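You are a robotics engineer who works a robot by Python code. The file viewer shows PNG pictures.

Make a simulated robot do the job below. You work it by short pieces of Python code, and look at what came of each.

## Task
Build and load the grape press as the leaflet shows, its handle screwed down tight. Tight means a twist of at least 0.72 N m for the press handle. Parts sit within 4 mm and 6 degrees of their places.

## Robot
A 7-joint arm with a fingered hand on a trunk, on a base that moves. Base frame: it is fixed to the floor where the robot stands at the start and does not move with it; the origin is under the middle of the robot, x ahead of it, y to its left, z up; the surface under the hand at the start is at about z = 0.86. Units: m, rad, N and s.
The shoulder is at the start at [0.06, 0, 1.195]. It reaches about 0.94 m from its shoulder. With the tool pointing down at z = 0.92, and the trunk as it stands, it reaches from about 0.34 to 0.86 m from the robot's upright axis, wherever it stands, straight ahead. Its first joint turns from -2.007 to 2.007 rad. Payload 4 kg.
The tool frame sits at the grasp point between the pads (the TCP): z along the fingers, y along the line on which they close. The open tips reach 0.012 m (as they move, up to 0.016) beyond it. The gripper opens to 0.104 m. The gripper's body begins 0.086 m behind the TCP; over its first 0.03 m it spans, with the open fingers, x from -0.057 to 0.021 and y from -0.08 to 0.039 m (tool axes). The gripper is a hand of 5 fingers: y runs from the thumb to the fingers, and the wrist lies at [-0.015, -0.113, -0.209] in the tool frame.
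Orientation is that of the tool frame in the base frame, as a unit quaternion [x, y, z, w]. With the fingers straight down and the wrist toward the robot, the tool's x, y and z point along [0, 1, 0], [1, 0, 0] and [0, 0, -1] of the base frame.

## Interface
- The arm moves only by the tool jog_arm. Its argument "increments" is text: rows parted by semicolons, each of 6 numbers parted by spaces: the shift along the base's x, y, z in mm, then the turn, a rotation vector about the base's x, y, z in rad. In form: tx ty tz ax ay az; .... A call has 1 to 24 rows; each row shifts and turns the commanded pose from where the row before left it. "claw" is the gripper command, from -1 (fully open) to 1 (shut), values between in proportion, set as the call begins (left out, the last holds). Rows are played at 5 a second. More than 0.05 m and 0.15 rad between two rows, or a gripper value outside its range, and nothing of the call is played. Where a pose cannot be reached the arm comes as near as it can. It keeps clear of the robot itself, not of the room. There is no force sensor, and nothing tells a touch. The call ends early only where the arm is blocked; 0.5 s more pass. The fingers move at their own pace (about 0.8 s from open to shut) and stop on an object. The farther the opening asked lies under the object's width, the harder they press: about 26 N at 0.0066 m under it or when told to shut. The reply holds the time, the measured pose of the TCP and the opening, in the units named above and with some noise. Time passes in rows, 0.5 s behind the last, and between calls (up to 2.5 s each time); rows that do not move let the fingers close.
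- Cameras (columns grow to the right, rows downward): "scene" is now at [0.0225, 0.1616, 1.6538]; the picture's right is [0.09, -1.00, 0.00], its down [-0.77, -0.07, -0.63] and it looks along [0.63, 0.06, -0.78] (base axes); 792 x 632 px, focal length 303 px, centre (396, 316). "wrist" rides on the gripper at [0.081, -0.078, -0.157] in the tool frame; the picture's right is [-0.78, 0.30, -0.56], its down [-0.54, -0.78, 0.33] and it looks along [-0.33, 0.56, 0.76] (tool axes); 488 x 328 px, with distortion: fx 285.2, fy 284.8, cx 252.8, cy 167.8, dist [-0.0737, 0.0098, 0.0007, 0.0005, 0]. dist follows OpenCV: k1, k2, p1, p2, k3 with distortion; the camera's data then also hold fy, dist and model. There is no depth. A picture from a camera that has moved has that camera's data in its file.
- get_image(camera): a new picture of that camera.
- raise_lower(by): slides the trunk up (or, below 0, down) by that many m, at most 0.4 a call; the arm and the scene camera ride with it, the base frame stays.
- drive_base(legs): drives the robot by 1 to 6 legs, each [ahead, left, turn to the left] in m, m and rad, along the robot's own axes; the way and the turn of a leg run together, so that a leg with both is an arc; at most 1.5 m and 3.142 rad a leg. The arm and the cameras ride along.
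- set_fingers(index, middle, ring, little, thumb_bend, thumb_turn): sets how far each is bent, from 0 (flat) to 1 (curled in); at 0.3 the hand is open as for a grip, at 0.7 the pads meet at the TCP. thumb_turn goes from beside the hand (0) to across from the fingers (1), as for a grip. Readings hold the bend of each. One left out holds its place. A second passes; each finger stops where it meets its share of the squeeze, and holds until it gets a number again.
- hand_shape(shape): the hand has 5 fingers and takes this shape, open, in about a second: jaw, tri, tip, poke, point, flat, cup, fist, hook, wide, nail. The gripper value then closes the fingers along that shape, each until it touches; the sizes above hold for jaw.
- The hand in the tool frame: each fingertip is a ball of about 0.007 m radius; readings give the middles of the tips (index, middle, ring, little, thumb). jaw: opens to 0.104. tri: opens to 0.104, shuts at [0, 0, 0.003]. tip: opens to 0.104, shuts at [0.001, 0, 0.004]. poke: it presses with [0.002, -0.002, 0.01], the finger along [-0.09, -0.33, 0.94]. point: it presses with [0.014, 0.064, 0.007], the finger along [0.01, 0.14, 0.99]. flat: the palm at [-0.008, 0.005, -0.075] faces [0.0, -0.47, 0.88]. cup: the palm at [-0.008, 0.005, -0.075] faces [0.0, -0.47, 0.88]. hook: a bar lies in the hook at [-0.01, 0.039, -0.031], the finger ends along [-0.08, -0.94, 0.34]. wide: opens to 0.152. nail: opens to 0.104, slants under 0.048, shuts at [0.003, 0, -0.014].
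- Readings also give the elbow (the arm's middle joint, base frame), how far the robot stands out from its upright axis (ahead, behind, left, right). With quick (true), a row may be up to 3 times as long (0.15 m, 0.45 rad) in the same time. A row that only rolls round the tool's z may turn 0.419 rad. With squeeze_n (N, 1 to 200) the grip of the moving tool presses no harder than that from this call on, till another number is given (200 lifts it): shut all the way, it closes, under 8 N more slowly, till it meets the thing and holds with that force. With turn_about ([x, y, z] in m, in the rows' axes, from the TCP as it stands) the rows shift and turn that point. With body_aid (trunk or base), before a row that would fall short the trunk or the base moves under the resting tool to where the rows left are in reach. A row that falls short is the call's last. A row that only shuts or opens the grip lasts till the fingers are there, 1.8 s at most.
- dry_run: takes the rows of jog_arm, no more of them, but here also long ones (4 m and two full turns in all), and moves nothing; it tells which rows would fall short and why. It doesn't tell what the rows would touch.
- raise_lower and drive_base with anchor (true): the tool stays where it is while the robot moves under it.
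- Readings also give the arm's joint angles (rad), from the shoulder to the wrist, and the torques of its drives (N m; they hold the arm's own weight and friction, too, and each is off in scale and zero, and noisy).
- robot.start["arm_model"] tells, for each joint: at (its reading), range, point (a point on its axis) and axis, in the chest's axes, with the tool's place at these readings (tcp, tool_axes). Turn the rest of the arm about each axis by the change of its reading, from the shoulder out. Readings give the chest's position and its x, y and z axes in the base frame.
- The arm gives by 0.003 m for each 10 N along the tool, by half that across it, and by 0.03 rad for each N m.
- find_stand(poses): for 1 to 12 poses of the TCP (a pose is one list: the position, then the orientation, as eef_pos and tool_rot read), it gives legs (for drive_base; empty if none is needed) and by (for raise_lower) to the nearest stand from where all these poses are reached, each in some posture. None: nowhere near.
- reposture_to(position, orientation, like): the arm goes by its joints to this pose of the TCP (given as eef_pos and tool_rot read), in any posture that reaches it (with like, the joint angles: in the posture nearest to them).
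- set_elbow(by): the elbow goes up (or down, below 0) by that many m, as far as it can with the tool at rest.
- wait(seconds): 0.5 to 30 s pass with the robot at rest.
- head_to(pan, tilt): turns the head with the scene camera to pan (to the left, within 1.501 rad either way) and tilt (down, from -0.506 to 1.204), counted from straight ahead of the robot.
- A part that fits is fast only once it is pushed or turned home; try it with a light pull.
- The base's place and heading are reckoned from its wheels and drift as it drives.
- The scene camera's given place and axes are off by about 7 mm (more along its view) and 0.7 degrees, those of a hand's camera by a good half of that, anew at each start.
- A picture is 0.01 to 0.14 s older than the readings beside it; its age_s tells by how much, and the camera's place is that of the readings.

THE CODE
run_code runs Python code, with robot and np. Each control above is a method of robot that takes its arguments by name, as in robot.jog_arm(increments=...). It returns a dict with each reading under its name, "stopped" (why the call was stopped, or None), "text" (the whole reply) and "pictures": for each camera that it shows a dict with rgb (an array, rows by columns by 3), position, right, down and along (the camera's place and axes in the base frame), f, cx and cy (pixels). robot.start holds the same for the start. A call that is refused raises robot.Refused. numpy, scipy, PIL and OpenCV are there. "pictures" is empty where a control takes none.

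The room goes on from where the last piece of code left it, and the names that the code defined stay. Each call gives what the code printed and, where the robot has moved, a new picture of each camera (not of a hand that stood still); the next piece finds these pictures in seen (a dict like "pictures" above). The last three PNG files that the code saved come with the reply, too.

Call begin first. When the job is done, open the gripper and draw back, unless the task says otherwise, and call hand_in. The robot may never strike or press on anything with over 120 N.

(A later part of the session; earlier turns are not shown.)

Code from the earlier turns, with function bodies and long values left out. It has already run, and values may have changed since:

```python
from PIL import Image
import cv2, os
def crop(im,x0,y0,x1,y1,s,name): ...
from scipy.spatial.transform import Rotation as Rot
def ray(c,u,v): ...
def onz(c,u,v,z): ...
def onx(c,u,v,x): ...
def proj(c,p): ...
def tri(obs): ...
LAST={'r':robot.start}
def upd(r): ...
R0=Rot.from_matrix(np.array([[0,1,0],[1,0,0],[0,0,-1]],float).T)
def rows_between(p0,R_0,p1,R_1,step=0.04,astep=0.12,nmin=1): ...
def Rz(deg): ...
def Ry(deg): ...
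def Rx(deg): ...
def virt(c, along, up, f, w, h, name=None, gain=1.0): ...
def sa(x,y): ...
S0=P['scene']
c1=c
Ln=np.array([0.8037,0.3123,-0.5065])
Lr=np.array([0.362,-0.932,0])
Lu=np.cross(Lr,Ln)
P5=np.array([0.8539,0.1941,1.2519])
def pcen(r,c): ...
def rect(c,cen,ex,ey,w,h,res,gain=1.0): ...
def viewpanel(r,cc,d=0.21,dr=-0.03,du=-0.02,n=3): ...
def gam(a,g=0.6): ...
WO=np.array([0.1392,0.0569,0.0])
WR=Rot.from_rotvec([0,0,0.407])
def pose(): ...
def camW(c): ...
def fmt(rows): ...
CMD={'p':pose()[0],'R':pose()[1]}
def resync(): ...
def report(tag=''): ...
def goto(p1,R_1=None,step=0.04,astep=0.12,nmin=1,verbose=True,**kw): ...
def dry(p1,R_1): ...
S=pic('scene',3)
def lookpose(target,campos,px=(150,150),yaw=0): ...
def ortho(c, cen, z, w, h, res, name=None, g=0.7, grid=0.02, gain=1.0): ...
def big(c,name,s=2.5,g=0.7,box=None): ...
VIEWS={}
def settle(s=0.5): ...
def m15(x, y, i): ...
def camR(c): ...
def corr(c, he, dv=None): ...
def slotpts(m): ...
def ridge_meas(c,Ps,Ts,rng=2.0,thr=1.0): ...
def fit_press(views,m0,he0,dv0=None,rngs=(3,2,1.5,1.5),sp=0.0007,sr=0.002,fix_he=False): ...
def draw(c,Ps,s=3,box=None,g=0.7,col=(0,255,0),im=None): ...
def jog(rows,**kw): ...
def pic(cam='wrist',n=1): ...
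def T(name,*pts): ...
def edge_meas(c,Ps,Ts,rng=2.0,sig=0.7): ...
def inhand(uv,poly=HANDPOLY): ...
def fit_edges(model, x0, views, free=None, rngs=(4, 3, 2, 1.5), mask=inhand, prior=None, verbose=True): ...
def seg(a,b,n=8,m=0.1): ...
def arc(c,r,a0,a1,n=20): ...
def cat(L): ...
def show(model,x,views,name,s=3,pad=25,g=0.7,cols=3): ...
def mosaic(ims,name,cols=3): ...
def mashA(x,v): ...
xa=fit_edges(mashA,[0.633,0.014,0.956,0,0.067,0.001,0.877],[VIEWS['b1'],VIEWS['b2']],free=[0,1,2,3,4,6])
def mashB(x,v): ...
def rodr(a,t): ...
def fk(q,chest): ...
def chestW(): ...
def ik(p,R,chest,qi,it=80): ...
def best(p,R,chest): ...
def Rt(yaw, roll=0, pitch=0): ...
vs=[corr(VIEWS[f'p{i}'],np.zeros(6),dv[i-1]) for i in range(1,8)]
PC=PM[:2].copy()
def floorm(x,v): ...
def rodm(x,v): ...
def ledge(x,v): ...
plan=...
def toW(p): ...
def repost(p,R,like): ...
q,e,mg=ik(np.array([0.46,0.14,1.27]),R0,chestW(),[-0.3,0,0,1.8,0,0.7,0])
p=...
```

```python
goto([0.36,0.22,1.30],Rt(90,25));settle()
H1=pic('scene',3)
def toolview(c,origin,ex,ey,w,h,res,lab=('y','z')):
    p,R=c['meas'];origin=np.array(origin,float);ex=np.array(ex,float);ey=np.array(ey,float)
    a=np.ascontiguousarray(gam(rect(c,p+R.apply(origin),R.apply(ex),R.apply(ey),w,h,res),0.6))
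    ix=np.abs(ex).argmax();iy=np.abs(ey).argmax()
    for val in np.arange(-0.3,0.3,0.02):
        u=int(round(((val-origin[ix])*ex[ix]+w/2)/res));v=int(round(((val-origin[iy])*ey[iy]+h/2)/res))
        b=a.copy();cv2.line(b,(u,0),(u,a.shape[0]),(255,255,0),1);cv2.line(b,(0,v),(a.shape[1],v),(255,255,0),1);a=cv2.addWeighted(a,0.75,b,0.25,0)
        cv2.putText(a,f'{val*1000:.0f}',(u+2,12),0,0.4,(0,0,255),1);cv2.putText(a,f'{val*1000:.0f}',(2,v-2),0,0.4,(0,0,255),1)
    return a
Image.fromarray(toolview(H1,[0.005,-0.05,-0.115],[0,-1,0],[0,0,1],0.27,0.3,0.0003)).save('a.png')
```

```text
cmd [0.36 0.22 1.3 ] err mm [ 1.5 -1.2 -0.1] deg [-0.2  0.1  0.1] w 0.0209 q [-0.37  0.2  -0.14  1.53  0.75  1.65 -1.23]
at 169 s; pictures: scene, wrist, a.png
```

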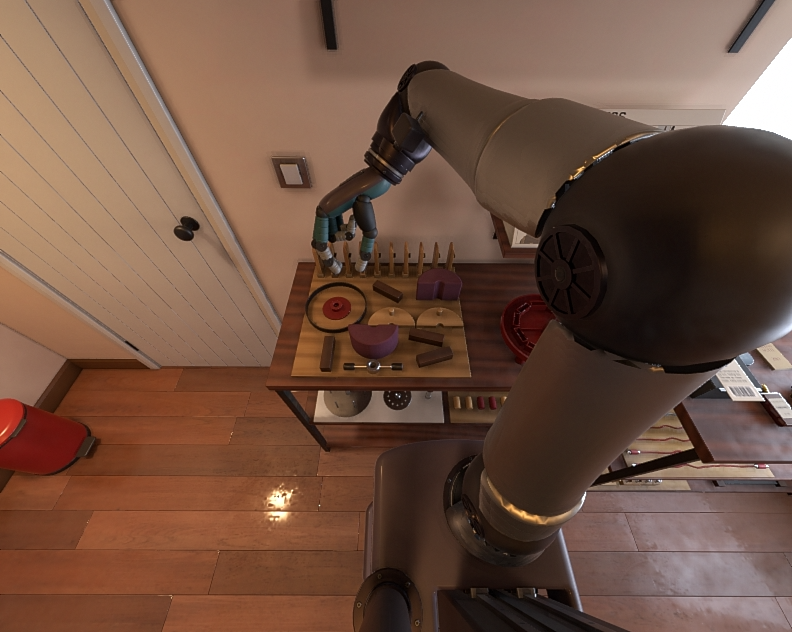

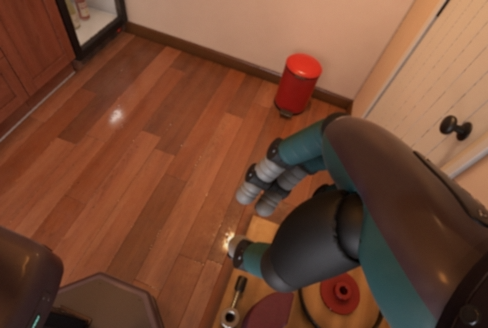

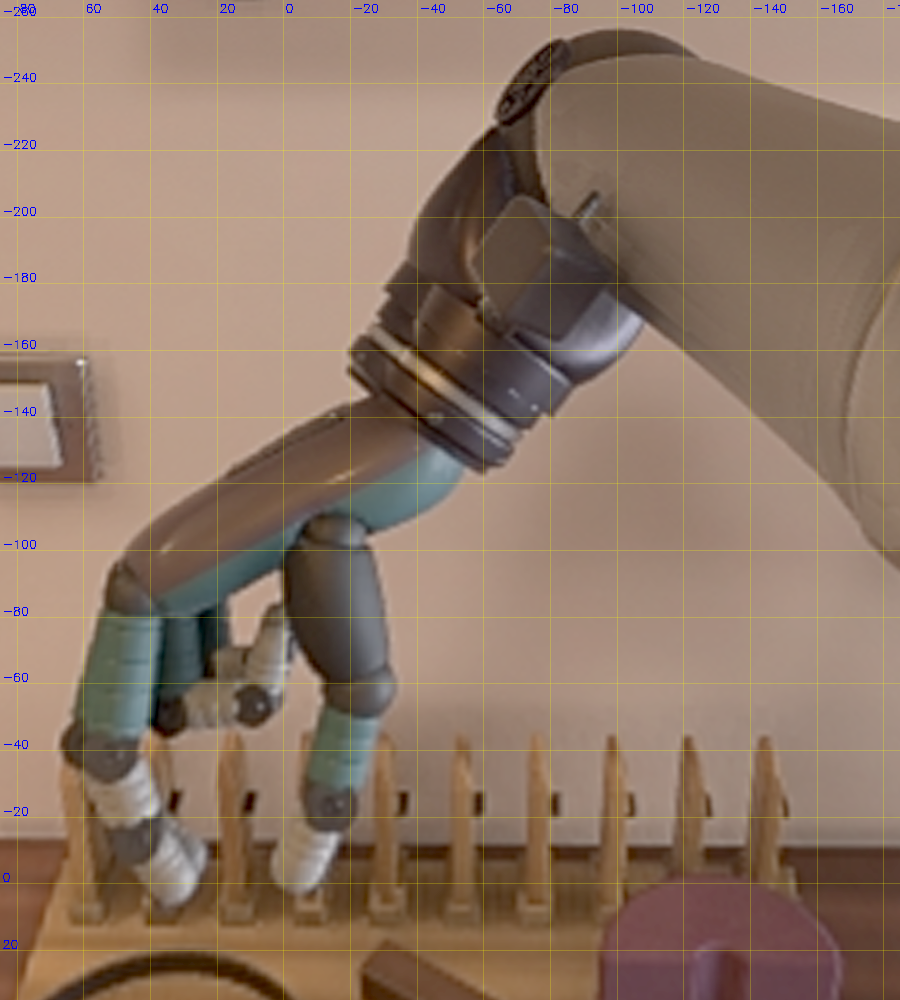

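```python
def chain(pts,rs,n=3):
    out=[]
    for (a,ra),(b,rb) in zip(zip(pts[:-1],rs[:-1]),zip(pts[1:],rs[1:])):
        for s in np.linspace(0,1,n+1): out.append(np.r_[np.array(a)*(1-s)+np.array(b)*s,ra*(1-s)+rb*s])
    return out
_bt=[0.15,0.19,0.24,0.3,0.4,0.5,0.6,0.7,0.8,0.95,1.0]
_ty=[0.0826,0.0766,0.0706,0.059,0.046,0.0325,0.0195,0.007,-0.006,-0.008,-0.005]
_tz=[-0.014,-0.009,-0.004,0.003,0.004,0.004,0.004,0.004,-0.008,-0.052,-0.064]
def hand_spheres(b=(0.3,0.3,0.95,0.95,0.3),xs=(0.009,-0.009,-0.026,-0.04)):
    S_=[];lab=[]
    def add(L,l): S_.extend(L);lab.extend([l]*len(L))
    for i,(nm,mx,mz,L) in enumerate([('index',0.011,-0.080,0.049),('middle',-0.008,-0.081,0.052),('ring',-0.026,-0.081,0.048),('little',-0.044,-0.084,0.040)]):
        a=np.radians(12+(0.62-b[i])*75) if b[i]<0.75 else np.radians(2-(b[i]-0.75)*75)
        M=np.array([mx,0.032-(0.004 if i==3 else 0),mz]);Pp=M+L*np.array([0,np.sin(a),np.cos(a)]);Pp[0]=(mx+xs[i])/2
        tip=np.array([xs[i],np.interp(b[i],_bt,_ty),np.interp(b[i],_bt,_tz)-[0,0,0.003,0.017 if b[i]<0.8 else 0.008][i]])
        d=tip-Pp;D=(Pp+tip)/2+(np.array([0,d[2],-d[1]])*(0.06 if b[i]<0.75 else 0.35))
        add(chain([M,Pp,D,tip],[0.011,0.0095,0.008,0.007]),nm)
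    ty=-np.interp(b[4],_bt,_ty);tz=np.interp(min(b[4],0.7),_bt,_tz)-0.001
    add(chain([[0.008,-0.027,-0.098],[0.008,-0.030+0.2*(ty+0.018),-0.075],[0.005,-0.036+0.35*(ty+0.018),-0.051],[0.002,-0.026+0.75*(ty+0.018),tz-0.019],[0,ty,tz]],[0.011,0.015,0.011,0.008,0.007]),'thumb')
    for x in(0.011,-0.008,-0.026,-0.045): add(chain([[x,0.028,-0.086],[x*0.8-0.003,-0.05,-0.122]],[0.013,0.014],5),'palm')
    add(chain([[-0.015,-0.058,-0.136],[-0.015,-0.075,-0.16],[-0.015,-0.095,-0.185],[-0.015,-0.113,-0.209]],[0.034,0.036,0.042,0.052],1),'wrist')
    add(chain([[0.015,-0.07,-0.16],[0.07,-0.088,-0.175]],[0.016,0.016]),'bracket');add([np.array([0.085,-0.085,-0.167,0.028])],'camera')
    return np.array(S_),np.array(lab)
def sd_box(Pq,c,h,R=None):
    d=Pq-np.array(c)
    if R is not None: d=d@R
    d=np.abs(d)-np.array(h);return np.linalg.norm(np.maximum(d,0),axis=1)+np.minimum(d.max(1),0)
def sd_cyl(Pq,c,r,z0,z1):
    d=np.stack([np.linalg.norm(Pq[:,:2]-np.array(c[:2]),axis=1)-r,np.abs(Pq[:,2]-(z0+z1)/2)-(z1-z0)/2],1)
    return np.linalg.norm(np.maximum(d,0),axis=1)+np.minimum(d.max(1),0)
ENV={}
ENV['table']=lambda Q:sd_box(Q,[0.57,-0.3,0.86],[0.24,0.82,0.019])
ENV['wall']=lambda Q:0.83-Q[:,0]
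ENV['ledge']=lambda Q:sd_box(Q,[0.608+0.12,-0.35,1.094],[0.12,0.235,0.011])
_Rl=Ry(30.4).as_matrix()
ENV['leaflet']=lambda Q:sd_box(Q,np.array([0.622,-0.36,1.105])+_Rl@[0.008,0,0.17],[0.008,0.225,0.17],_Rl)
ENV['shelf']=lambda Q:sd_box(Q,[0.72,0,1.58],[0.12,0.6,0.025])
ENV['mailer']=lambda Q:sd_box(Q,[0.62,-0.78,1.01],[0.10,0.2,0.14])
ENV['rod']=lambda Q:sd_cyl(Q,PC,0.0085,0.9,1.116)
ENV['pan']=lambda Q:sd_cyl(Q,PC,0.121,0.88,0.937)
def add_box(n,c,h,yaw=0): ENV[n]=lambda Q,c=np.array(c),h=h,R=Rz(yaw).as_matrix():sd_box(Q,c,h,R)
RACKY=0.387-0.0453*np.arange(10)
for i,y in enumerate(RACKY): add_box(f'rack{i}',[0.75,y-0.002,0.94],[0.02,0.008,0.062])
def clear(p,R,hs,skip=(),elbow=None,extra=None):
    Sp,lab=hs;Q=np.array(p)+R.apply(Sp[:,:3]);rr=Sp[:,3]
    if extra is not None:
        Q=np.vstack([Q,np.array(p)+R.apply(extra[:,:3])]);rr=np.r_[rr,extra[:,3]];lab=np.r_[lab,['held']*len(extra)]
    if elbow is not None:
        w=np.array(p)+R.apply([-0.015,-0.113,-0.209]);s=np.linspace(0,1,8)[:,None]
        Q=np.vstack([Q,w+(elbow-w)*s]);rr=np.r_[rr,0.045+0.02*s[:,0]];lab=np.r_[lab,['forearm']*8]
    out={}
    for n,f in ENV.items():
        if n in skip: continue
        d=f(Q)-rr;i=d.argmin();out[n]=(d[i],lab[i])
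    return out
def check(way,hs,skip=(),extra=None,arm=True,thr=0.02,start=True,q=None,chest=None,quiet=False):
    way=([(CMD['p'],CMD['R'])] if start else [])+[(np.array(p,float),R) for p,R in way]
    ch=chestW() if chest is None else chest
    q=np.array(LAST['r']['joint angles']) if q is None else np.array(q);worst={};mg=9;emax=0;q6=9
    for k,((pa,Ra),(pb,Rb)) in enumerate(zip(way[:-1],way[1:])):
        rv=(Rb*Ra.inv()).as_rotvec();n=int(max(1,np.ceil(np.linalg.norm(pb-pa)/0.012),np.ceil(np.linalg.norm(rv)/0.07)))
        for s in np.linspace(0,1,n+1):
            p=pa+(pb-pa)*s;R=Rot.from_rotvec(rv*s)*Ra;el=None
            if arm:
                q,e,m_=ik(p,R,ch,q,it=18);mg=min(mg,m_);emax=max(emax,e);el=fk(q,ch)[2][3];q6=min(q6,q[5])
            for nme,(d,l) in clear(p,R,hs,skip,el,extra).items():
                if d<worst.get(nme,(9,))[0]: worst[nme]=(d,l,k)
    if not quiet: print('clearance:',{n:(round(float(d)*1000),str(l),k) for n,(d,l,k) in sorted(worst.items(),key=lambda t:t[1][0]) if d<thr},('ik err %.4f margin %.2f minq6 %.2f q %s'%(emax,mg,q6,np.round(q,2))) if arm else '')
    return min(v[0] for v in worst.values())
# test on the pose that touched
p,R=lookpose(*plan[2][1:3],px=plan[2][3],yaw=plan[2][4]);print({k:v for k,v in clear(p,R,hand_spheres((0.7,0.7,1,1,0.7))).items() if v[0]<0.02})
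RA=Rt(-0.5,25,-10)
gA=np.array([0.665,-0.010,0.938])
hsA=hand_spheres((0.40,0.40,0.45,0.45,0.36))
check([([0.5,0.1,1.15],RA),(gA+[0,0,0.1],RA),(gA,RA)],hsA)
dA=np.r_[PC+[0.003,0],0.915]-np.array([0.6332,0.011,0.879]);print(dA,gA+dA)
pA=gA+dA
check([(gA,RA),(gA+[0,0,0.03],RA),(gA+[-0.06,0,0.1],RA),([pA[0],0.0,1.19],RA),([pA[0]+0.004,pA[1],1.19],RA),(pA+[0.004,0,0.04],RA),(pA,RA)],hand_spheres((0.44,0.44,0.45,0.45,0.44)),start=False,q=[0,0.7,0,1.4,0,0.6,0])
```

```text
{'ledge': (np.float64(-0.0025283747058958165), np.str_('little')), 'leaflet': (np.float64(-0.04227300381546752), np.str_('wrist'))}
clearance: {'rack9': (7, 'middle', 2), 'ledge': (10, 'palm', 2), 'rack8': (20, 'index', 2)} ik err 0.0000 margin 0.35 minq6 0.29 q [ 0.05  0.96 -0.24  1.65  2.09  0.65 -1.82]
[-0.1368 -0.2873  0.036 ] [ 0.5282 -0.2973  0.974 ]
clearance: {'rod': (1, 'thumb', 4), 'rack9': (9, 'middle', 0), 'ledge': (12, 'palm', 1)} ik err 0.0000 margin 0.39 minq6 -0.12 q [ 1.29  1.03  0.6   1.52  0.71  0.59 -1.39]
at 169 s; pictures: none, as the robot has not moved
```

```python
def dryway(way):
    rows=[];p,R=CMD['p'],CMD['R']
    for p1,R1 in way:
        rows+=rows_between(p,R,np.array(p1,float),R1,0.3,0.8);p,R=np.array(p1,float),R1
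    t=robot.dry_run(increments=fmt(rows))['text'].split('\n')[0]
    return t
def run(way,hs,skip=(),extra=None,minc=0.004,step=0.035,astep=0.12,**kw):
    c=check(way,hs,skip,extra)
    if c<minc: raise RuntimeError('clearance too small')
    t=dryway(way)
    if not t.startswith('every row'): print(t);raise RuntimeError('out of reach')
    rows=[];p,R=CMD['p'],CMD['R']
    for p1,R1 in way:
        rows+=rows_between(p,R,np.array(p1,float),R1,step,astep);p,R=np.array(p1,float),R1
    r=jog(rows,**kw);report();return r
def fingers(**kw):
    r=upd(robot.set_fingers(**kw));print('bend',r['bend'],'w',r['gripper_width'],'tips',np.round(np.array(r['fingertips'])*1000,1).tolist());return r
RA=Rt(-0.5,25,-5)
gA=np.array([0.664,-0.012,0.938]);pA=gA+dA
check([(gA+[0,0,0.1],RA),(gA,RA),(gA+[0,0,0.03],RA),(gA+[-0.06,0.02,0.1],RA),([pA[0],0.0,1.19],RA),([pA[0]+0.004,pA[1],1.19],RA),(pA+[0.004,0,0.04],RA),(pA,RA)],hand_spheres((0.42,0.42,0.45,0.45,0.42)),start=False,q=[0,0.7,0,1.4,0,0.6,0])
run([([0.5,0.12,1.15],Rt(0,10)),(gA+[0,0.02,0.11],RA)],hsA)
fingers(index=0.39,middle=0.39,ring=0.45,little=0.45,thumb_bend=0.35)
```

```text
clearance: {'ledge': (4, 'wrist', 0), 'rod': (5, 'thumb', 5), 'rack9': (6, 'middle', 0)} ik err 0.0000 margin 0.58 minq6 0.02 q [ 1.16  0.98  0.44  1.46  0.74  0.7  -1.33]
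clearance: {} ik err 0.0000 margin 0.36 minq6 0.26 q [ 0.44  0.73  0.34  1.63  1.11  0.3  -1.07]
 cmd [0.664 0.008 1.048] err mm [-0.6 -0.6 -1. ] deg [-0.1 -0.  -0.1] w 0.0209 q [ 0.4   0.71  0.28  1.64  1.19  0.32 -1.13]
bend [0.39, 0.39, 0.77, 0.8, 0.35, 1.0] w 0.0857 tips [[6.0, 46.9, 3.5], [-11.2, 46.9, 4.5], [-26.6, 6.5, -26.2], [-38.6, 2.0, -37.4], [-5.8, -52.1, 3.4]]
at 175 s; pictures: scene, wrist
```

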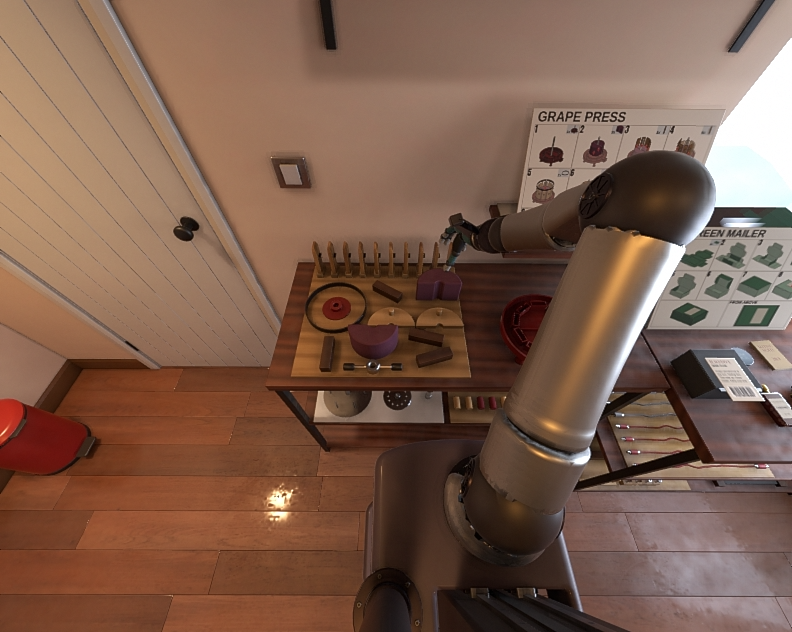

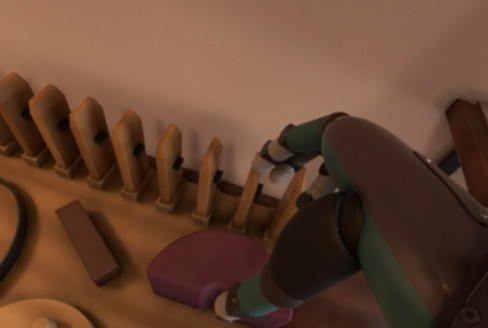

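```python
print(onz(vs[3],*m15(422,556,2),1.085),onz(vs[3],*m15(447,551,2),1.103),onz(VIEWS['b1'],*m15(668,217,0),1.085),onz(VIEWS['b1'],*m15(696,214,0),1.103))
fingers(thumb_turn=0.98)
for roll in(25,21,18):
    RA=Rt(-0.5,roll,-5)
    check([(gA+[0,0.02,0.11],RA),(gA+[0,0,0.04],RA),(gA,RA),(gA+[0,0,0.03],RA),(gA+[-0.06,0.03,0.1],RA),([pA[0],0.0,1.19],RA),([pA[0]+0.004,pA[1],1.19],RA),(pA+[0.004,0,0.04],RA),(pA,RA)],hand_spheres((0.42,0.42,0.45,0.45,0.42),xs=(0.006,-0.011,-0.027,-0.042)),start=False)
```

```text
[ 0.597  -0.1401  1.085 ] [ 0.6095 -0.1383  1.103 ] [ 0.611  -0.1391  1.085 ] [ 0.6075 -0.1346  1.103 ]
bend [0.39, 0.39, 0.45, 0.66, 0.33, 0.96] w 0.0862 tips [[6.0, 46.9, 3.5], [-11.2, 46.9, 4.5], [-26.3, 39.9, -0.3], [-38.0, 17.6, -15.0], [2.2, -53.9, 3.4]]
clearance: {'ledge': (4, 'wrist', 0), 'rod': (5, 'thumb', 6), 'rack9': (6, 'index', 1)} ik err 0.0000 margin 0.46 minq6 0.05 q [ 1.03  0.95  0.23  1.46  0.96  0.78 -1.45]
clearance: {'rack9': (5, 'middle', 1), 'rod': (5, 'thumb', 6), 'ledge': (11, 'wrist', 0), 'rack8': (20, 'index', 0)} ik err 0.0000 margin 0.44 minq6 -0.04 q [ 1.    0.91  0.21  1.5   0.99  0.73 -1.51]
clearance: {'rack9': (5, 'middle', 1), 'rod': (6, 'thumb', 6), 'ledge': (15, 'middle', 6), 'rack8': (20, 'index', 0)} ik err 0.0000 margin 0.42 minq6 -0.08 q [ 0.97  0.89  0.17  1.53  1.04  0.69 -1.56]
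at 177 s; pictures: scene, wrist
```

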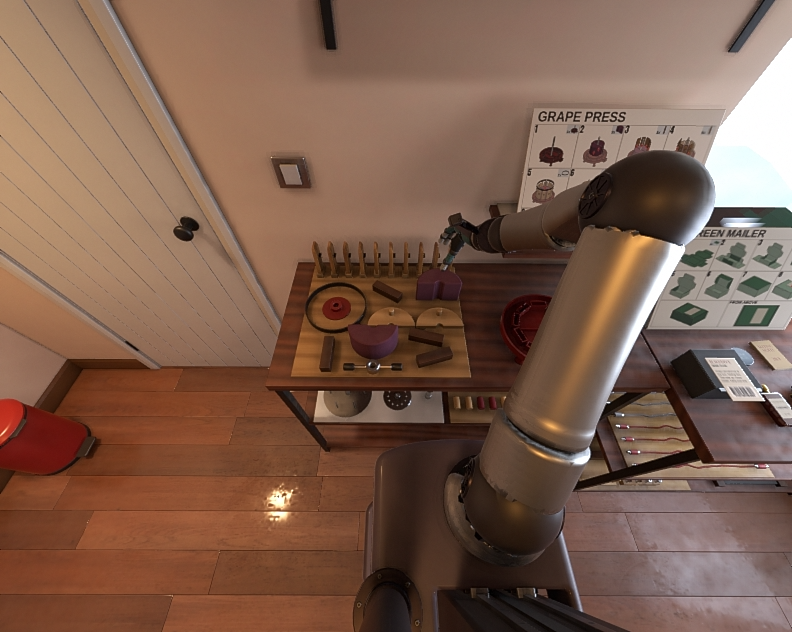

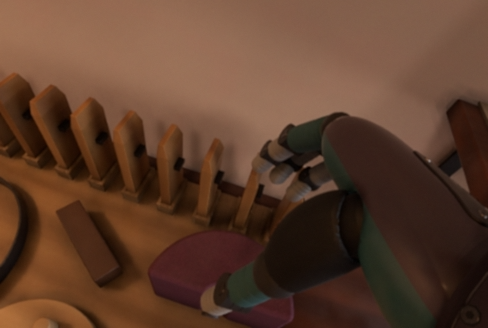

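```python
ENV['ledge']=lambda Q:sd_box(Q,[0.608+0.12,-0.36,1.094],[0.12,0.23,0.011])
r=settle(1.0);print(r['bend'])
VIEWS['s4']=pic('wrist',3)
def t3(name,*obs):
    p,e=tri([(VIEWS[n],(x+0.5)/3-0.5,(y+0.5)/3-0.5) for n,x,y in obs]);print(name,p,np.abs(e).max());return p
t3('st7 top far right',('s1',398,318),('s2',566,245),('s3',590,252))
t3('st7 top far left',('s1',363,294),('s2',557,236),('s3',585,243))
t3('st7 top near right',('s1',316,405),('s2',508,277),('s3',503,262))
t3('st6 top near right',('s1',135,292),('s2',393,145),('s3',445,127))
t3('st6 top far right',('s1',223,203),('s2',462,123),('s3',537,127))
t3('st7 lug',('s1',365,397),('s2',492,361),('s3',509,350))
t3('st6 lug',('s1',220,308),('s2',391,246),('s3',461,231))
t3('st7 holder near right',('s1',313,479),('s2',370,476),('s3',388,448))
big(VIEWS['s4'],'a.png',3,0.7,(0,50,340,328));
```

```text
[0.39, 0.39, 0.45, 0.55, 0.33, 0.96]
st7 top far right [0.7881 0.0827 0.9779] 26.2
st7 top far left [0.7902 0.0903 0.9752] 31.4
st7 top near right [0.7536 0.0843 0.9775] 32.8
st6 top near right [0.7551 0.1382 0.9773] 37.6
st6 top far right [0.7891 0.1368 0.9783] 32.3
st7 lug [0.7722 0.0737 0.9287] 26.8
st6 lug [0.7732 0.1273 0.929 ] 29.9
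st7 holder near right [0.7446 0.0719 0.8592] 24.0
at 178 s; pictures: scene, wrist, a.png
```

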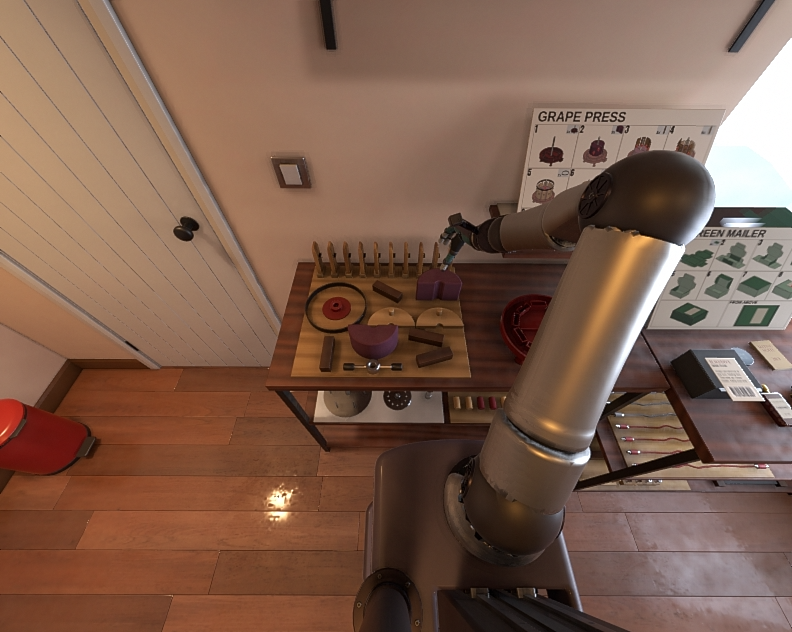

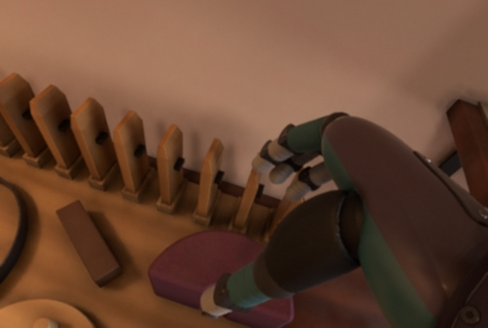

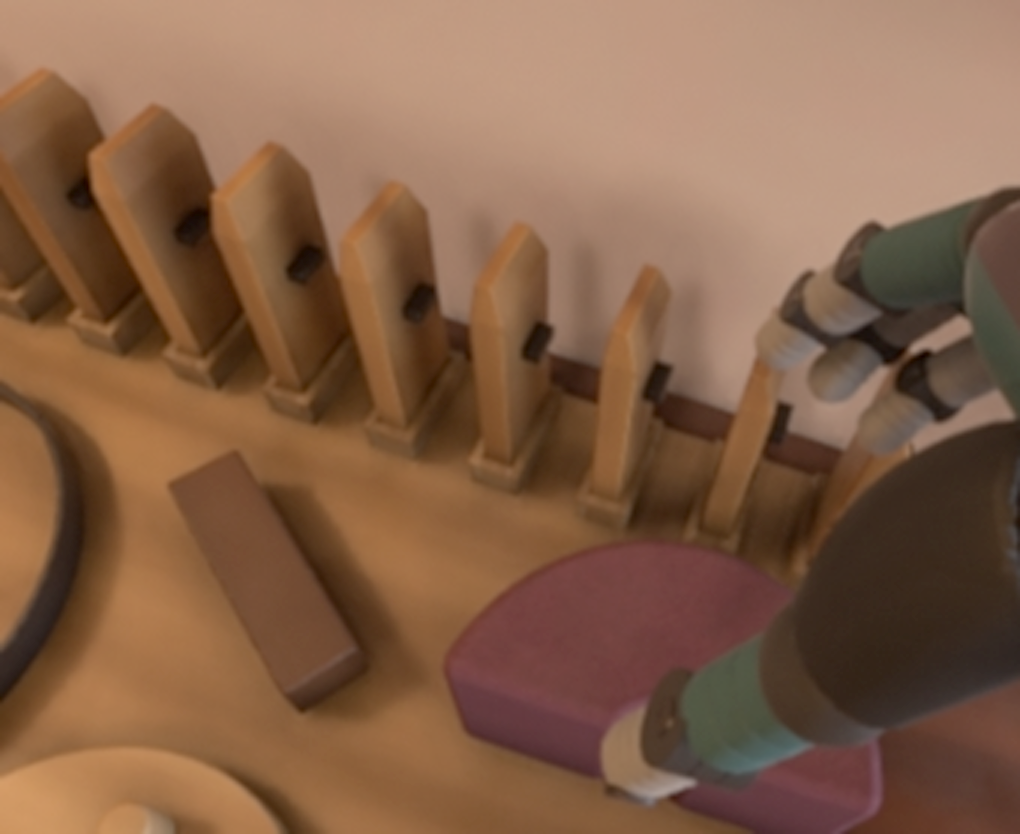

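```python
t3('st6 top far right',('s1',398,318),('s2',462,123),('s3',537,127),('s4',527,228+150))
t3('st6 top near right',('s1',316,405),('s2',393,145),('s3',445,127),('s4',493,287+150))
t3('st6 lug',('s1',365,397),('s2',391,246),('s3',461,231),('s4',539,341+150))
t3('st6 holder near right',('s1',313,479),('s2',263,387),('s3',347,332),('s4',515,475+150))
t3('st6 shoulder far right',('s2',464,160),('s3',538,168),('s4',548,257+150))
t3('st6 shoulder near right',('s2',377,192),('s3',416,178),('s4',493,322+150))
t3('st7 lug',('s2',492,361),('s3',509,350),('s4',657,383+150))
t3('st5 lug',('s1',220,308),('s2',287,130),('s3',414,118),('s4',420,302+150))
```

```text
st6 top far right [0.7702 0.1076 1.0012] 4.5
st6 top near right [0.7401 0.109  0.9994] 0.9
st6 lug [0.7571 0.1    0.9555] 1.0
st6 holder near right [0.7325 0.0999 0.8882] 1.2
st6 shoulder far right [0.7743 0.1032 0.9867] 2.1
st6 shoulder near right [0.7362 0.1051 0.9846] 3.7
st7 lug [0.7562 0.0521 0.9559] 0.8
st5 lug [0.7578 0.1486 0.9542] 0.6
at 178 s; pictures: none, as the robot has not moved
```

```python
RACKY=0.1085+0.048*(6-np.arange(10));print(RACKY)
for i,y in enumerate(RACKY): add_box(f'rack{i}',[0.755,y-0.002,0.94],[0.02,0.008,0.062])
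RA=Rt(-0.5,21,-5)
hsA=hand_spheres((0.39,0.39,0.45,0.5,0.33),xs=(0.006,-0.011,-0.027,-0.042))
gA=np.array([0.665,-0.0135,0.938])
run([(gA+[0,0,0.05],RA)],hsA)
VIEWS['t']=pic('wrist',2)
run([(gA,RA)],hsA,step=0.01)
print(LAST['r']['bend'],LAST['r']['joint torques'])
VIEWS['t2']=pic('wrist',2)
mosaic([draw(VIEWS[k],mashA(xa,None)[0],2) for k in('t','t2')],'a.png',1)
```

```text
[ 0.3965  0.3485  0.3005  0.2525  0.2045  0.1565  0.1085  0.0605  0.0125 -0.0355]
clearance: {'rack9': (9, 'middle', 0), 'rack8': (16, 'index', 0)} ik err 0.0000 margin 1.02 minq6 0.17 q [ 0.52  0.87  0.43  1.62  1.25  0.17 -1.38]
 cmd [ 0.665  -0.0135  0.988 ] err mm [1.5 1.9 0.9] deg [-0.1  0.  -0.1] w 0.0862 q [ 0.49  0.85  0.4   1.62  1.3   0.19 -1.41]
clearance: {'rack9': (7, 'middle', 0), 'rack8': (17, 'index', 0)} ik err 0.0000 margin 1.03 minq6 -0.04 q [ 0.71  1.1   0.73  1.6   1.27 -0.04 -1.65]
 cmd [ 0.665  -0.0135  0.938 ] err mm [-1.  -0.6 -0.2] deg [-0.1  0.  -0.1] w 0.0862 q [ 0.73  1.1   0.75  1.61  1.3  -0.06 -1.7 ]
[0.39, 0.39, 0.45, 0.45, 0.33, 0.96] [-1.05, -13.36, 7.08, -3.62, 0.08, 0.66, -0.16]
at 181 s; pictures: scene, wrist, a.png
```

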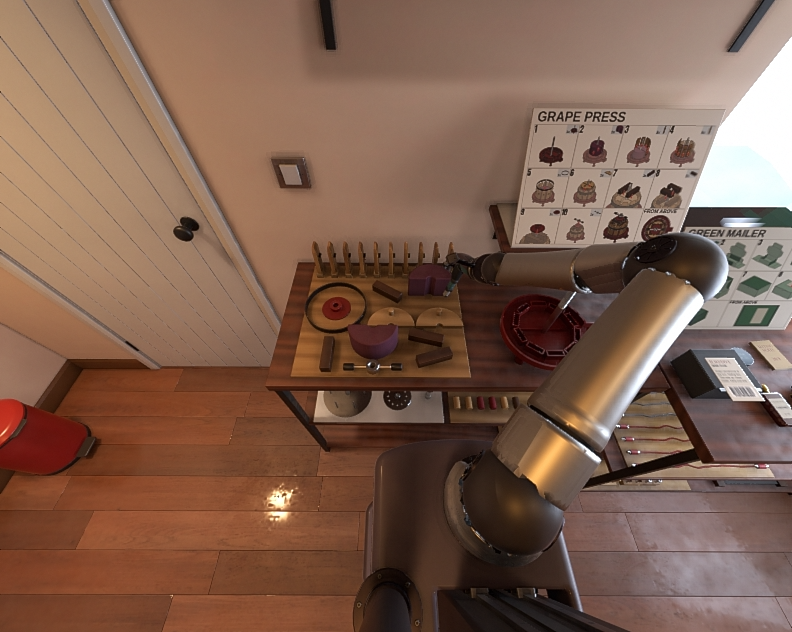

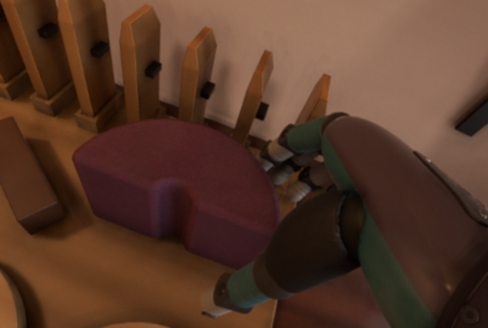

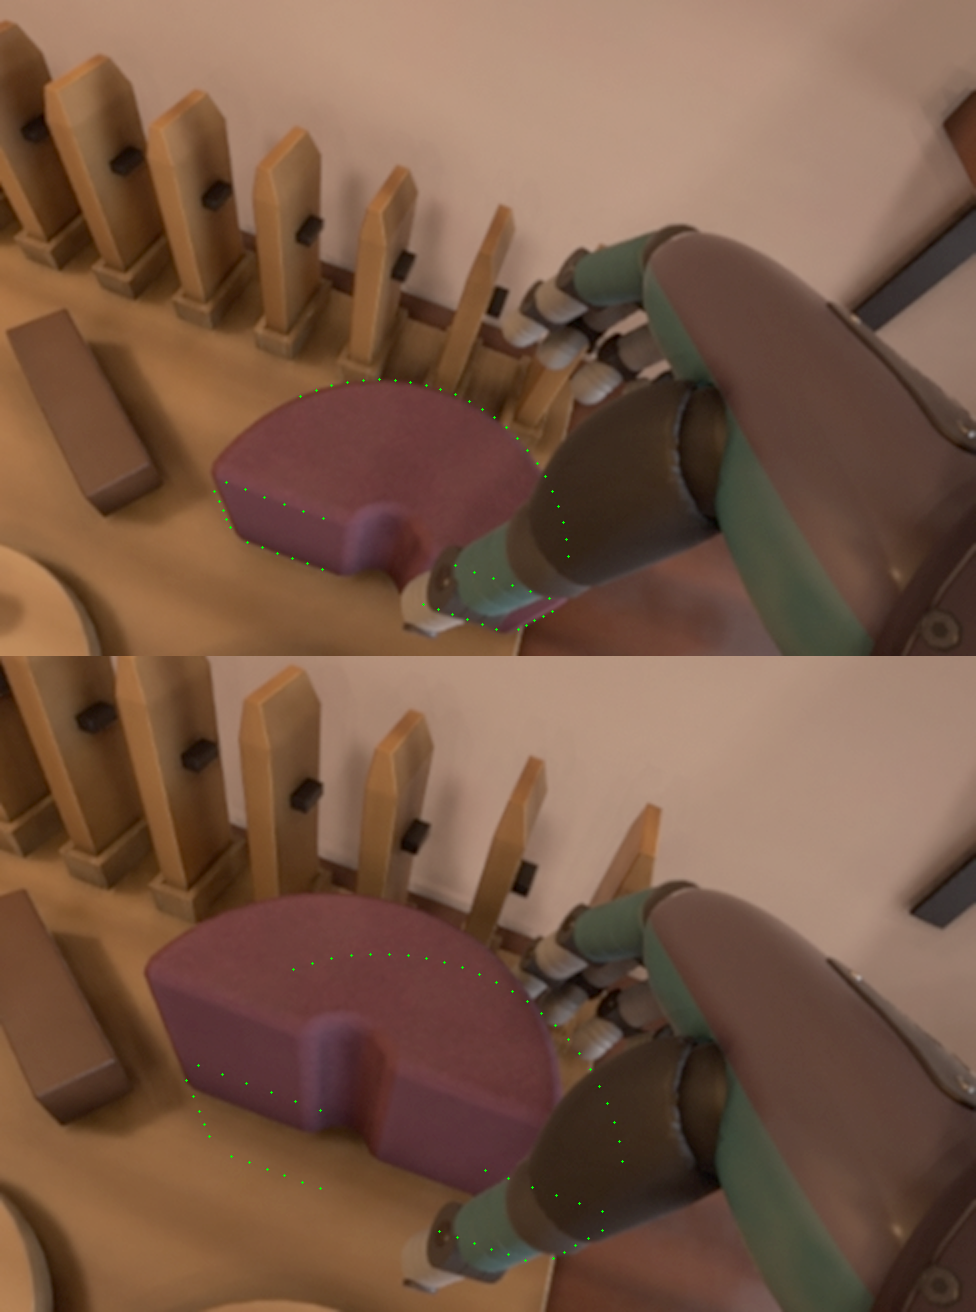

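```python
print(LAST['r']['text'])
c=pic('wrist',3)
def mash6(x,v):
    R=Rot.from_rotvec([x[4],x[5],0])*Rot.from_rotvec([0,0,x[3]]);Rr=0.067;H=0.0757;g=0.001
    c=np.array([0,0,H]);cb=np.zeros(3);e=np.array([1.,0,0]);t=np.array([0,1.,0])
    L=[arc(c,Rr,-1.2,1.3,30)]
    for s in(-1,1):
        L.append(seg(cb+g*e+s*0.02*t,cb+g*e+s*0.062*t,8));L.append(seg(c+g*e+s*0.02*t,c+g*e+s*0.062*t,8))
    L.append(seg(cb+g*e+Rr*t,c+g*e+Rr*t,8,0.15))
    Ps,Ts=cat(L);return R.apply(Ps)+x[:3],R.apply(Ts)
a=onz(c,188/2,(1083-656)/2,0.88);b=onz(c,490/2,(1192-656)/2,0.88);print(a,b,onz(c,147/2,(972-656)/2,0.956))
x6=fit_edges(mash6,[a[0],a[1]-0.067,0.88,0,0,0],[c],free=[0,1,3],rngs=(8,6,4,2))
x6b=fit_edges(mash6,x6,[c],rngs=(3,2,2))
S2=pic('scene',3)
mosaic([draw(c,mash6(x6b,None)[0],2.5),big(S2,None,5,0.7,(370,230,565,394))],'a.png',1)
```

```text
time: 181.1
eef_pos: [0.7545, 0.3068, 0.9378]
tool_rot: [0.551, 0.814, 0.136, -0.127]
gripper_width: 0.0862
shape: fingers
bend: [0.39, 0.39, 0.45, 0.45, 0.33, 0.96]
fingertips: [[0.006, 0.0469, 0.0035], [-0.0112, 0.0469, 0.0045], [-0.0263, 0.0399, -0.0003], [-0.0432, 0.0426, -0.0131], [0.0022, -0.0539, 0.0034]]
joint angles: [0.731, 1.103, 0.754, 1.607, 1.302, -0.059, -1.702]
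joint torques: [-1.05, -13.36, 7.08, -3.62, 0.08, 0.66, -0.16]
elbow: [0.4918, -0.0157, 1.3527]
joints allow a turn about the tool's z of: [2.967, -2.443]
trunk travel left (down, up): [-0.775, 0.215]
robot x, y, heading: [0.1394, 0.057, 0.407]
stands out: [0.733, 0.276, 0.276, 0.289]
chest position: [0.1407, 0.0604, 1.1947]
chest axes: [[0.9187, 0.3949, -0.0017], [-0.3949, 0.9187, 0.0002], [0.0017, 0.0005, 1.0]]
head pan, tilt: [0.002, 0.949]
[0.6546 0.1013 0.88  ] [ 0.6541 -0.0292  0.88  ] [0.655  0.1004 0.956 ]
fit [ 0.6511  0.0342  0.88   -0.0232  0.      0.    ] med px [0.39] [62]
fit [ 0.6509  0.034   0.8799 -0.0257 -0.0084  0.006 ] med px [0.21] [63]
at 181 s; pictures: a.png
```

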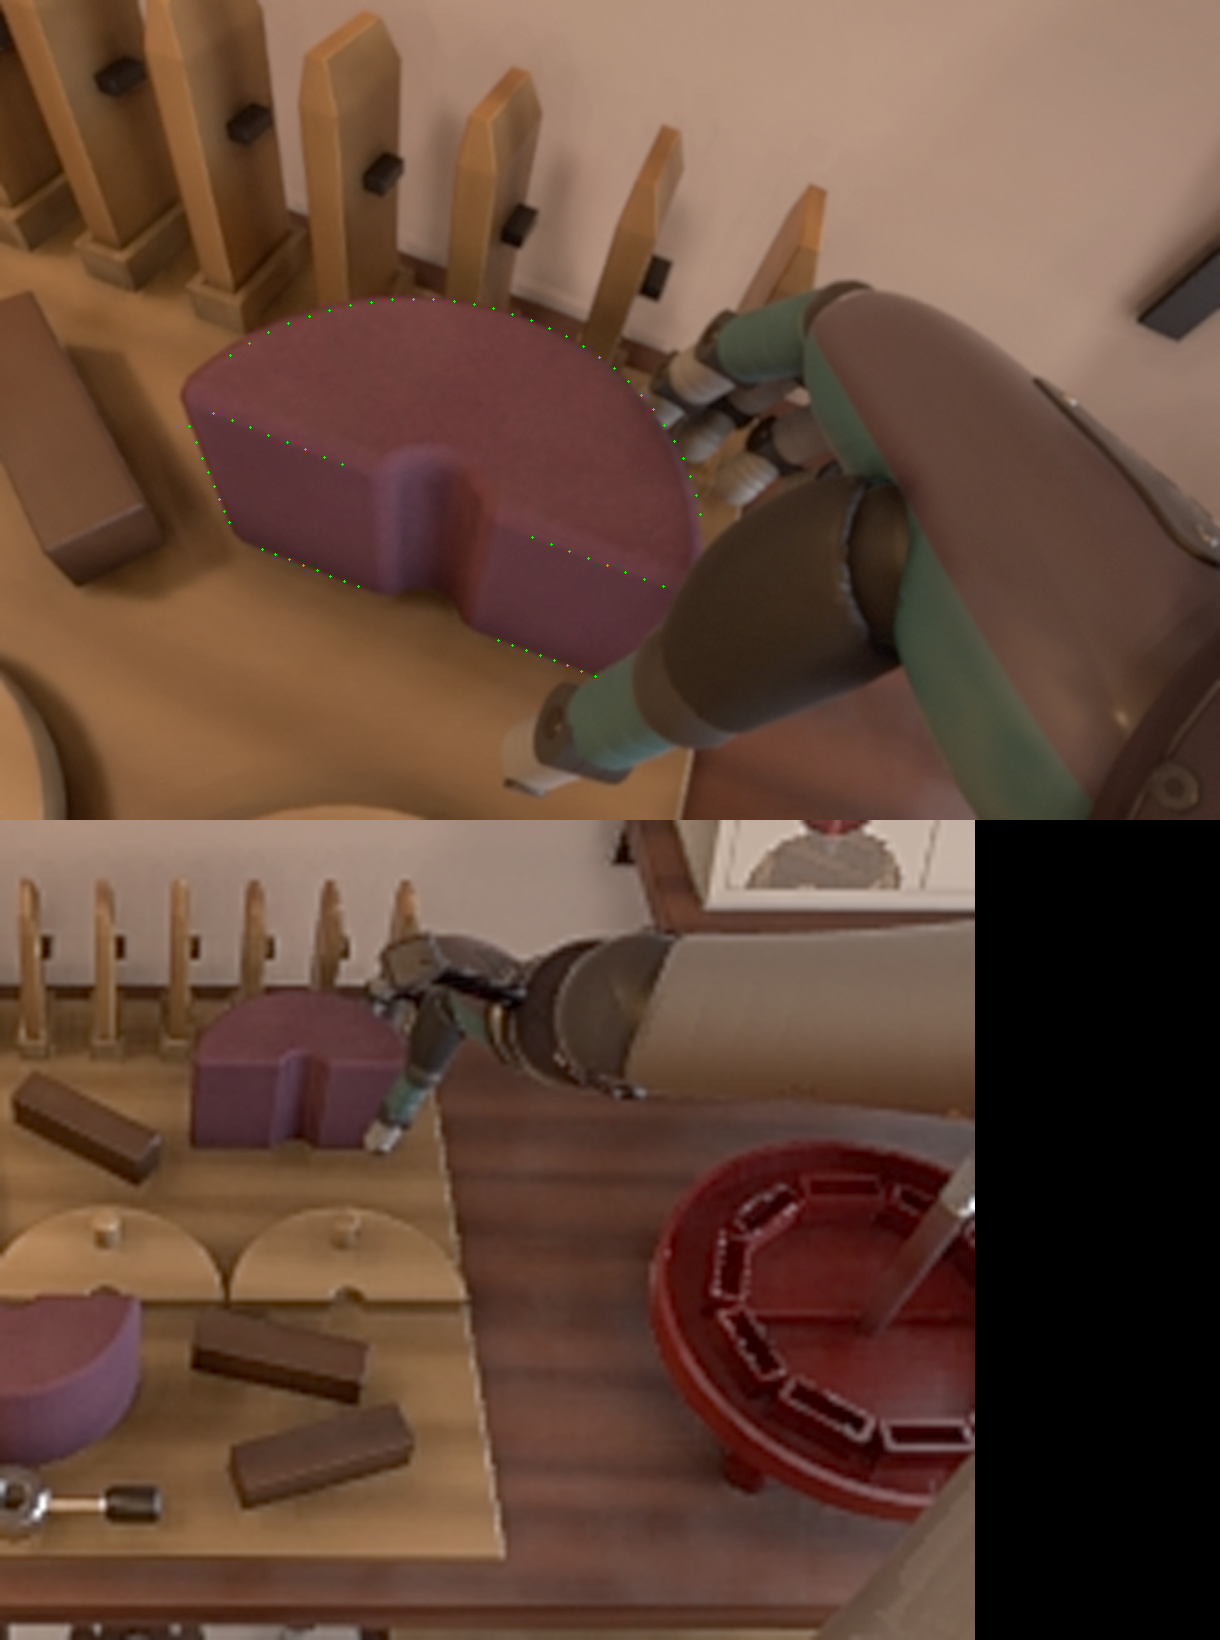

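```python
def stepq(d,n=1,rv=(0,0,0),show=True):
    for i in range(n):
        t0=LAST['r']['time'];r=jog([np.r_[d,rv]]);p,R=pose()
        if show: print(round(r['time']-t0,2),np.round((p-CMD['p'])*1000,1),r['joint angles'],r['joint torques'])
stepq([0,-4,2])
stepq([0,0,6],9)
c=pic('wrist',2)
x6=fit_edges(mash6,x6,[c],free=[0,1,3],rngs=(4,3,2))
```

```text
0.7 [-0.3  1.1 -0.2] [0.709, 1.077, 0.709, 1.604, 1.33, -0.021, -1.698] [-1.04, -13.68, 6.74, -3.81, 0.11, 0.71, -0.11]
0.6 [-0.5  1.  -0.2] [0.677, 1.042, 0.66, 1.606, 1.351, 0.014, -1.679] [-0.52, -13.57, 6.28, -3.73, 0.12, 0.65, -0.09]
0.7 [-1.   1.5  0.2] [0.653, 1.011, 0.621, 1.613, 1.36, 0.042, -1.651] [-0.62, -13.51, 5.84, -4.04, 0.14, 0.67, -0.08]
0.6 [-1.2  0.2 -0.2] [0.616, 0.972, 0.564, 1.614, 1.356, 0.082, -1.602] [-0.86, -13.58, 5.56, -4.2, 0.02, 0.58, -0.09]
0.7 [-0.1 -0.2 -0.2] [0.586, 0.944, 0.52, 1.616, 1.342, 0.113, -1.555] [-0.88, -13.7, 5.01, -5.24, 0.04, 0.55, -0.09]
0.8 [ 0.5  0.2 -0.2] [0.562, 0.922, 0.487, 1.616, 1.328, 0.136, -1.513] [-1.08, -13.55, 4.66, -5.45, 0.11, 0.49, -0.1]
0.7 [-0.2 -0.4  0.1] [0.543, 0.901, 0.457, 1.618, 1.312, 0.155, -1.475] [-1.11, -13.5, 4.3, -4.8, 0.1, 0.46, -0.12]
0.8 [ 1.8 -0.1 -0.1] [0.52, 0.876, 0.424, 1.618, 1.293, 0.178, -1.429] [-0.68, -13.54, 4.76, -5.35, 0.24, 0.27, -0.11]
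0.8 [-0.8 -0.4 -0. ] [0.508, 0.859, 0.407, 1.623, 1.281, 0.192, -1.401] [-1.01, -13.52, 4.0, -5.67, 0.16, 0.38, -0.09]
0.6 [-0.2 -0.7 -0.5] [0.49, 0.84, 0.382, 1.623, 1.265, 0.208, -1.367] [-0.93, -13.45, 3.64, -5.79, 0.16, 0.32, -0.11]
fit [ 0.6503  0.035   0.88   -0.0213  0.      0.    ] med px [0.29] [68]
at 188 s; pictures: scene, wrist
```

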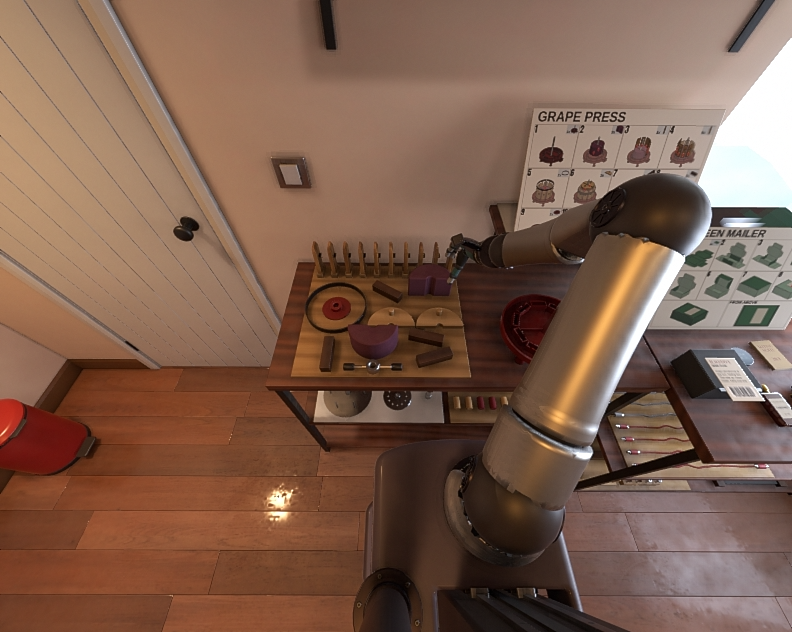

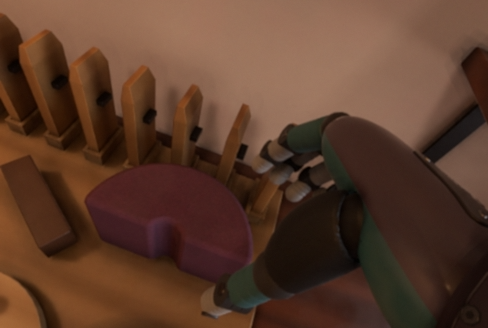

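```python
qa=np.array([0.49,0.85,0.4,1.62,1.3,0.19,-1.41]);qb=np.array([0.73,1.1,0.75,1.61,1.3,-0.06,-1.7])
pp,RR,pts,axs=fk((qa+qb)/2,chestW());print((np.cross(axs,pp-pts)*(qb-qa)[:,None]*1000).round(0))
p,R=c['meas'];tips=p+R.apply(c['tips']);print(tips)
a=draw(c,tips,3,(150,80,400,328),col=(255,0,0))
Sp,lab=hsA
for s,l in zip(Sp,lab):
    if l in('thumb','index'):
        Q=p+R.apply(s[:3]);uv=(proj(c,Q)[0]-[150,80]+0.5)*3;rr=s[3]/((Q-c['position'])@c['along'])*285*3
        cv2.circle(a,(int(uv[0]),int(uv[1])),int(rr),(0,255,0),1)
Image.fromarray(a).save('a.png')
print(c['tips'],proj(c,tips))
```

```text
[[  -3. -144.   -0.]
 [ -48.   34. -125.]
 [  42.  174.   97.]
 [   4.   -3.    3.]
 [   0.    0.    0.]
 [   3.  -54.  -23.]
 [  -3.   -9.   -6.]]
[[ 0.7119 -0.0133  0.9962]
 [ 0.7118 -0.029   0.9891]
 [ 0.7042 -0.0445  0.9876]
 [ 0.7056 -0.0649  0.9936]
 [ 0.6115 -0.0126  0.9868]]
[[ 0.006   0.0469  0.0035]
 [-0.0112  0.0469  0.0045]
 [-0.0263  0.0399 -0.0003]
 [-0.0432  0.0426 -0.0131]
 [ 0.0022 -0.0539  0.0034]] [[259.7897 166.3073]
 [275.6582 178.3895]
 [291.5273 193.64  ]
 [318.8649 197.351 ]
 [216.2334 301.7969]]
at 188 s; pictures: a.png
```

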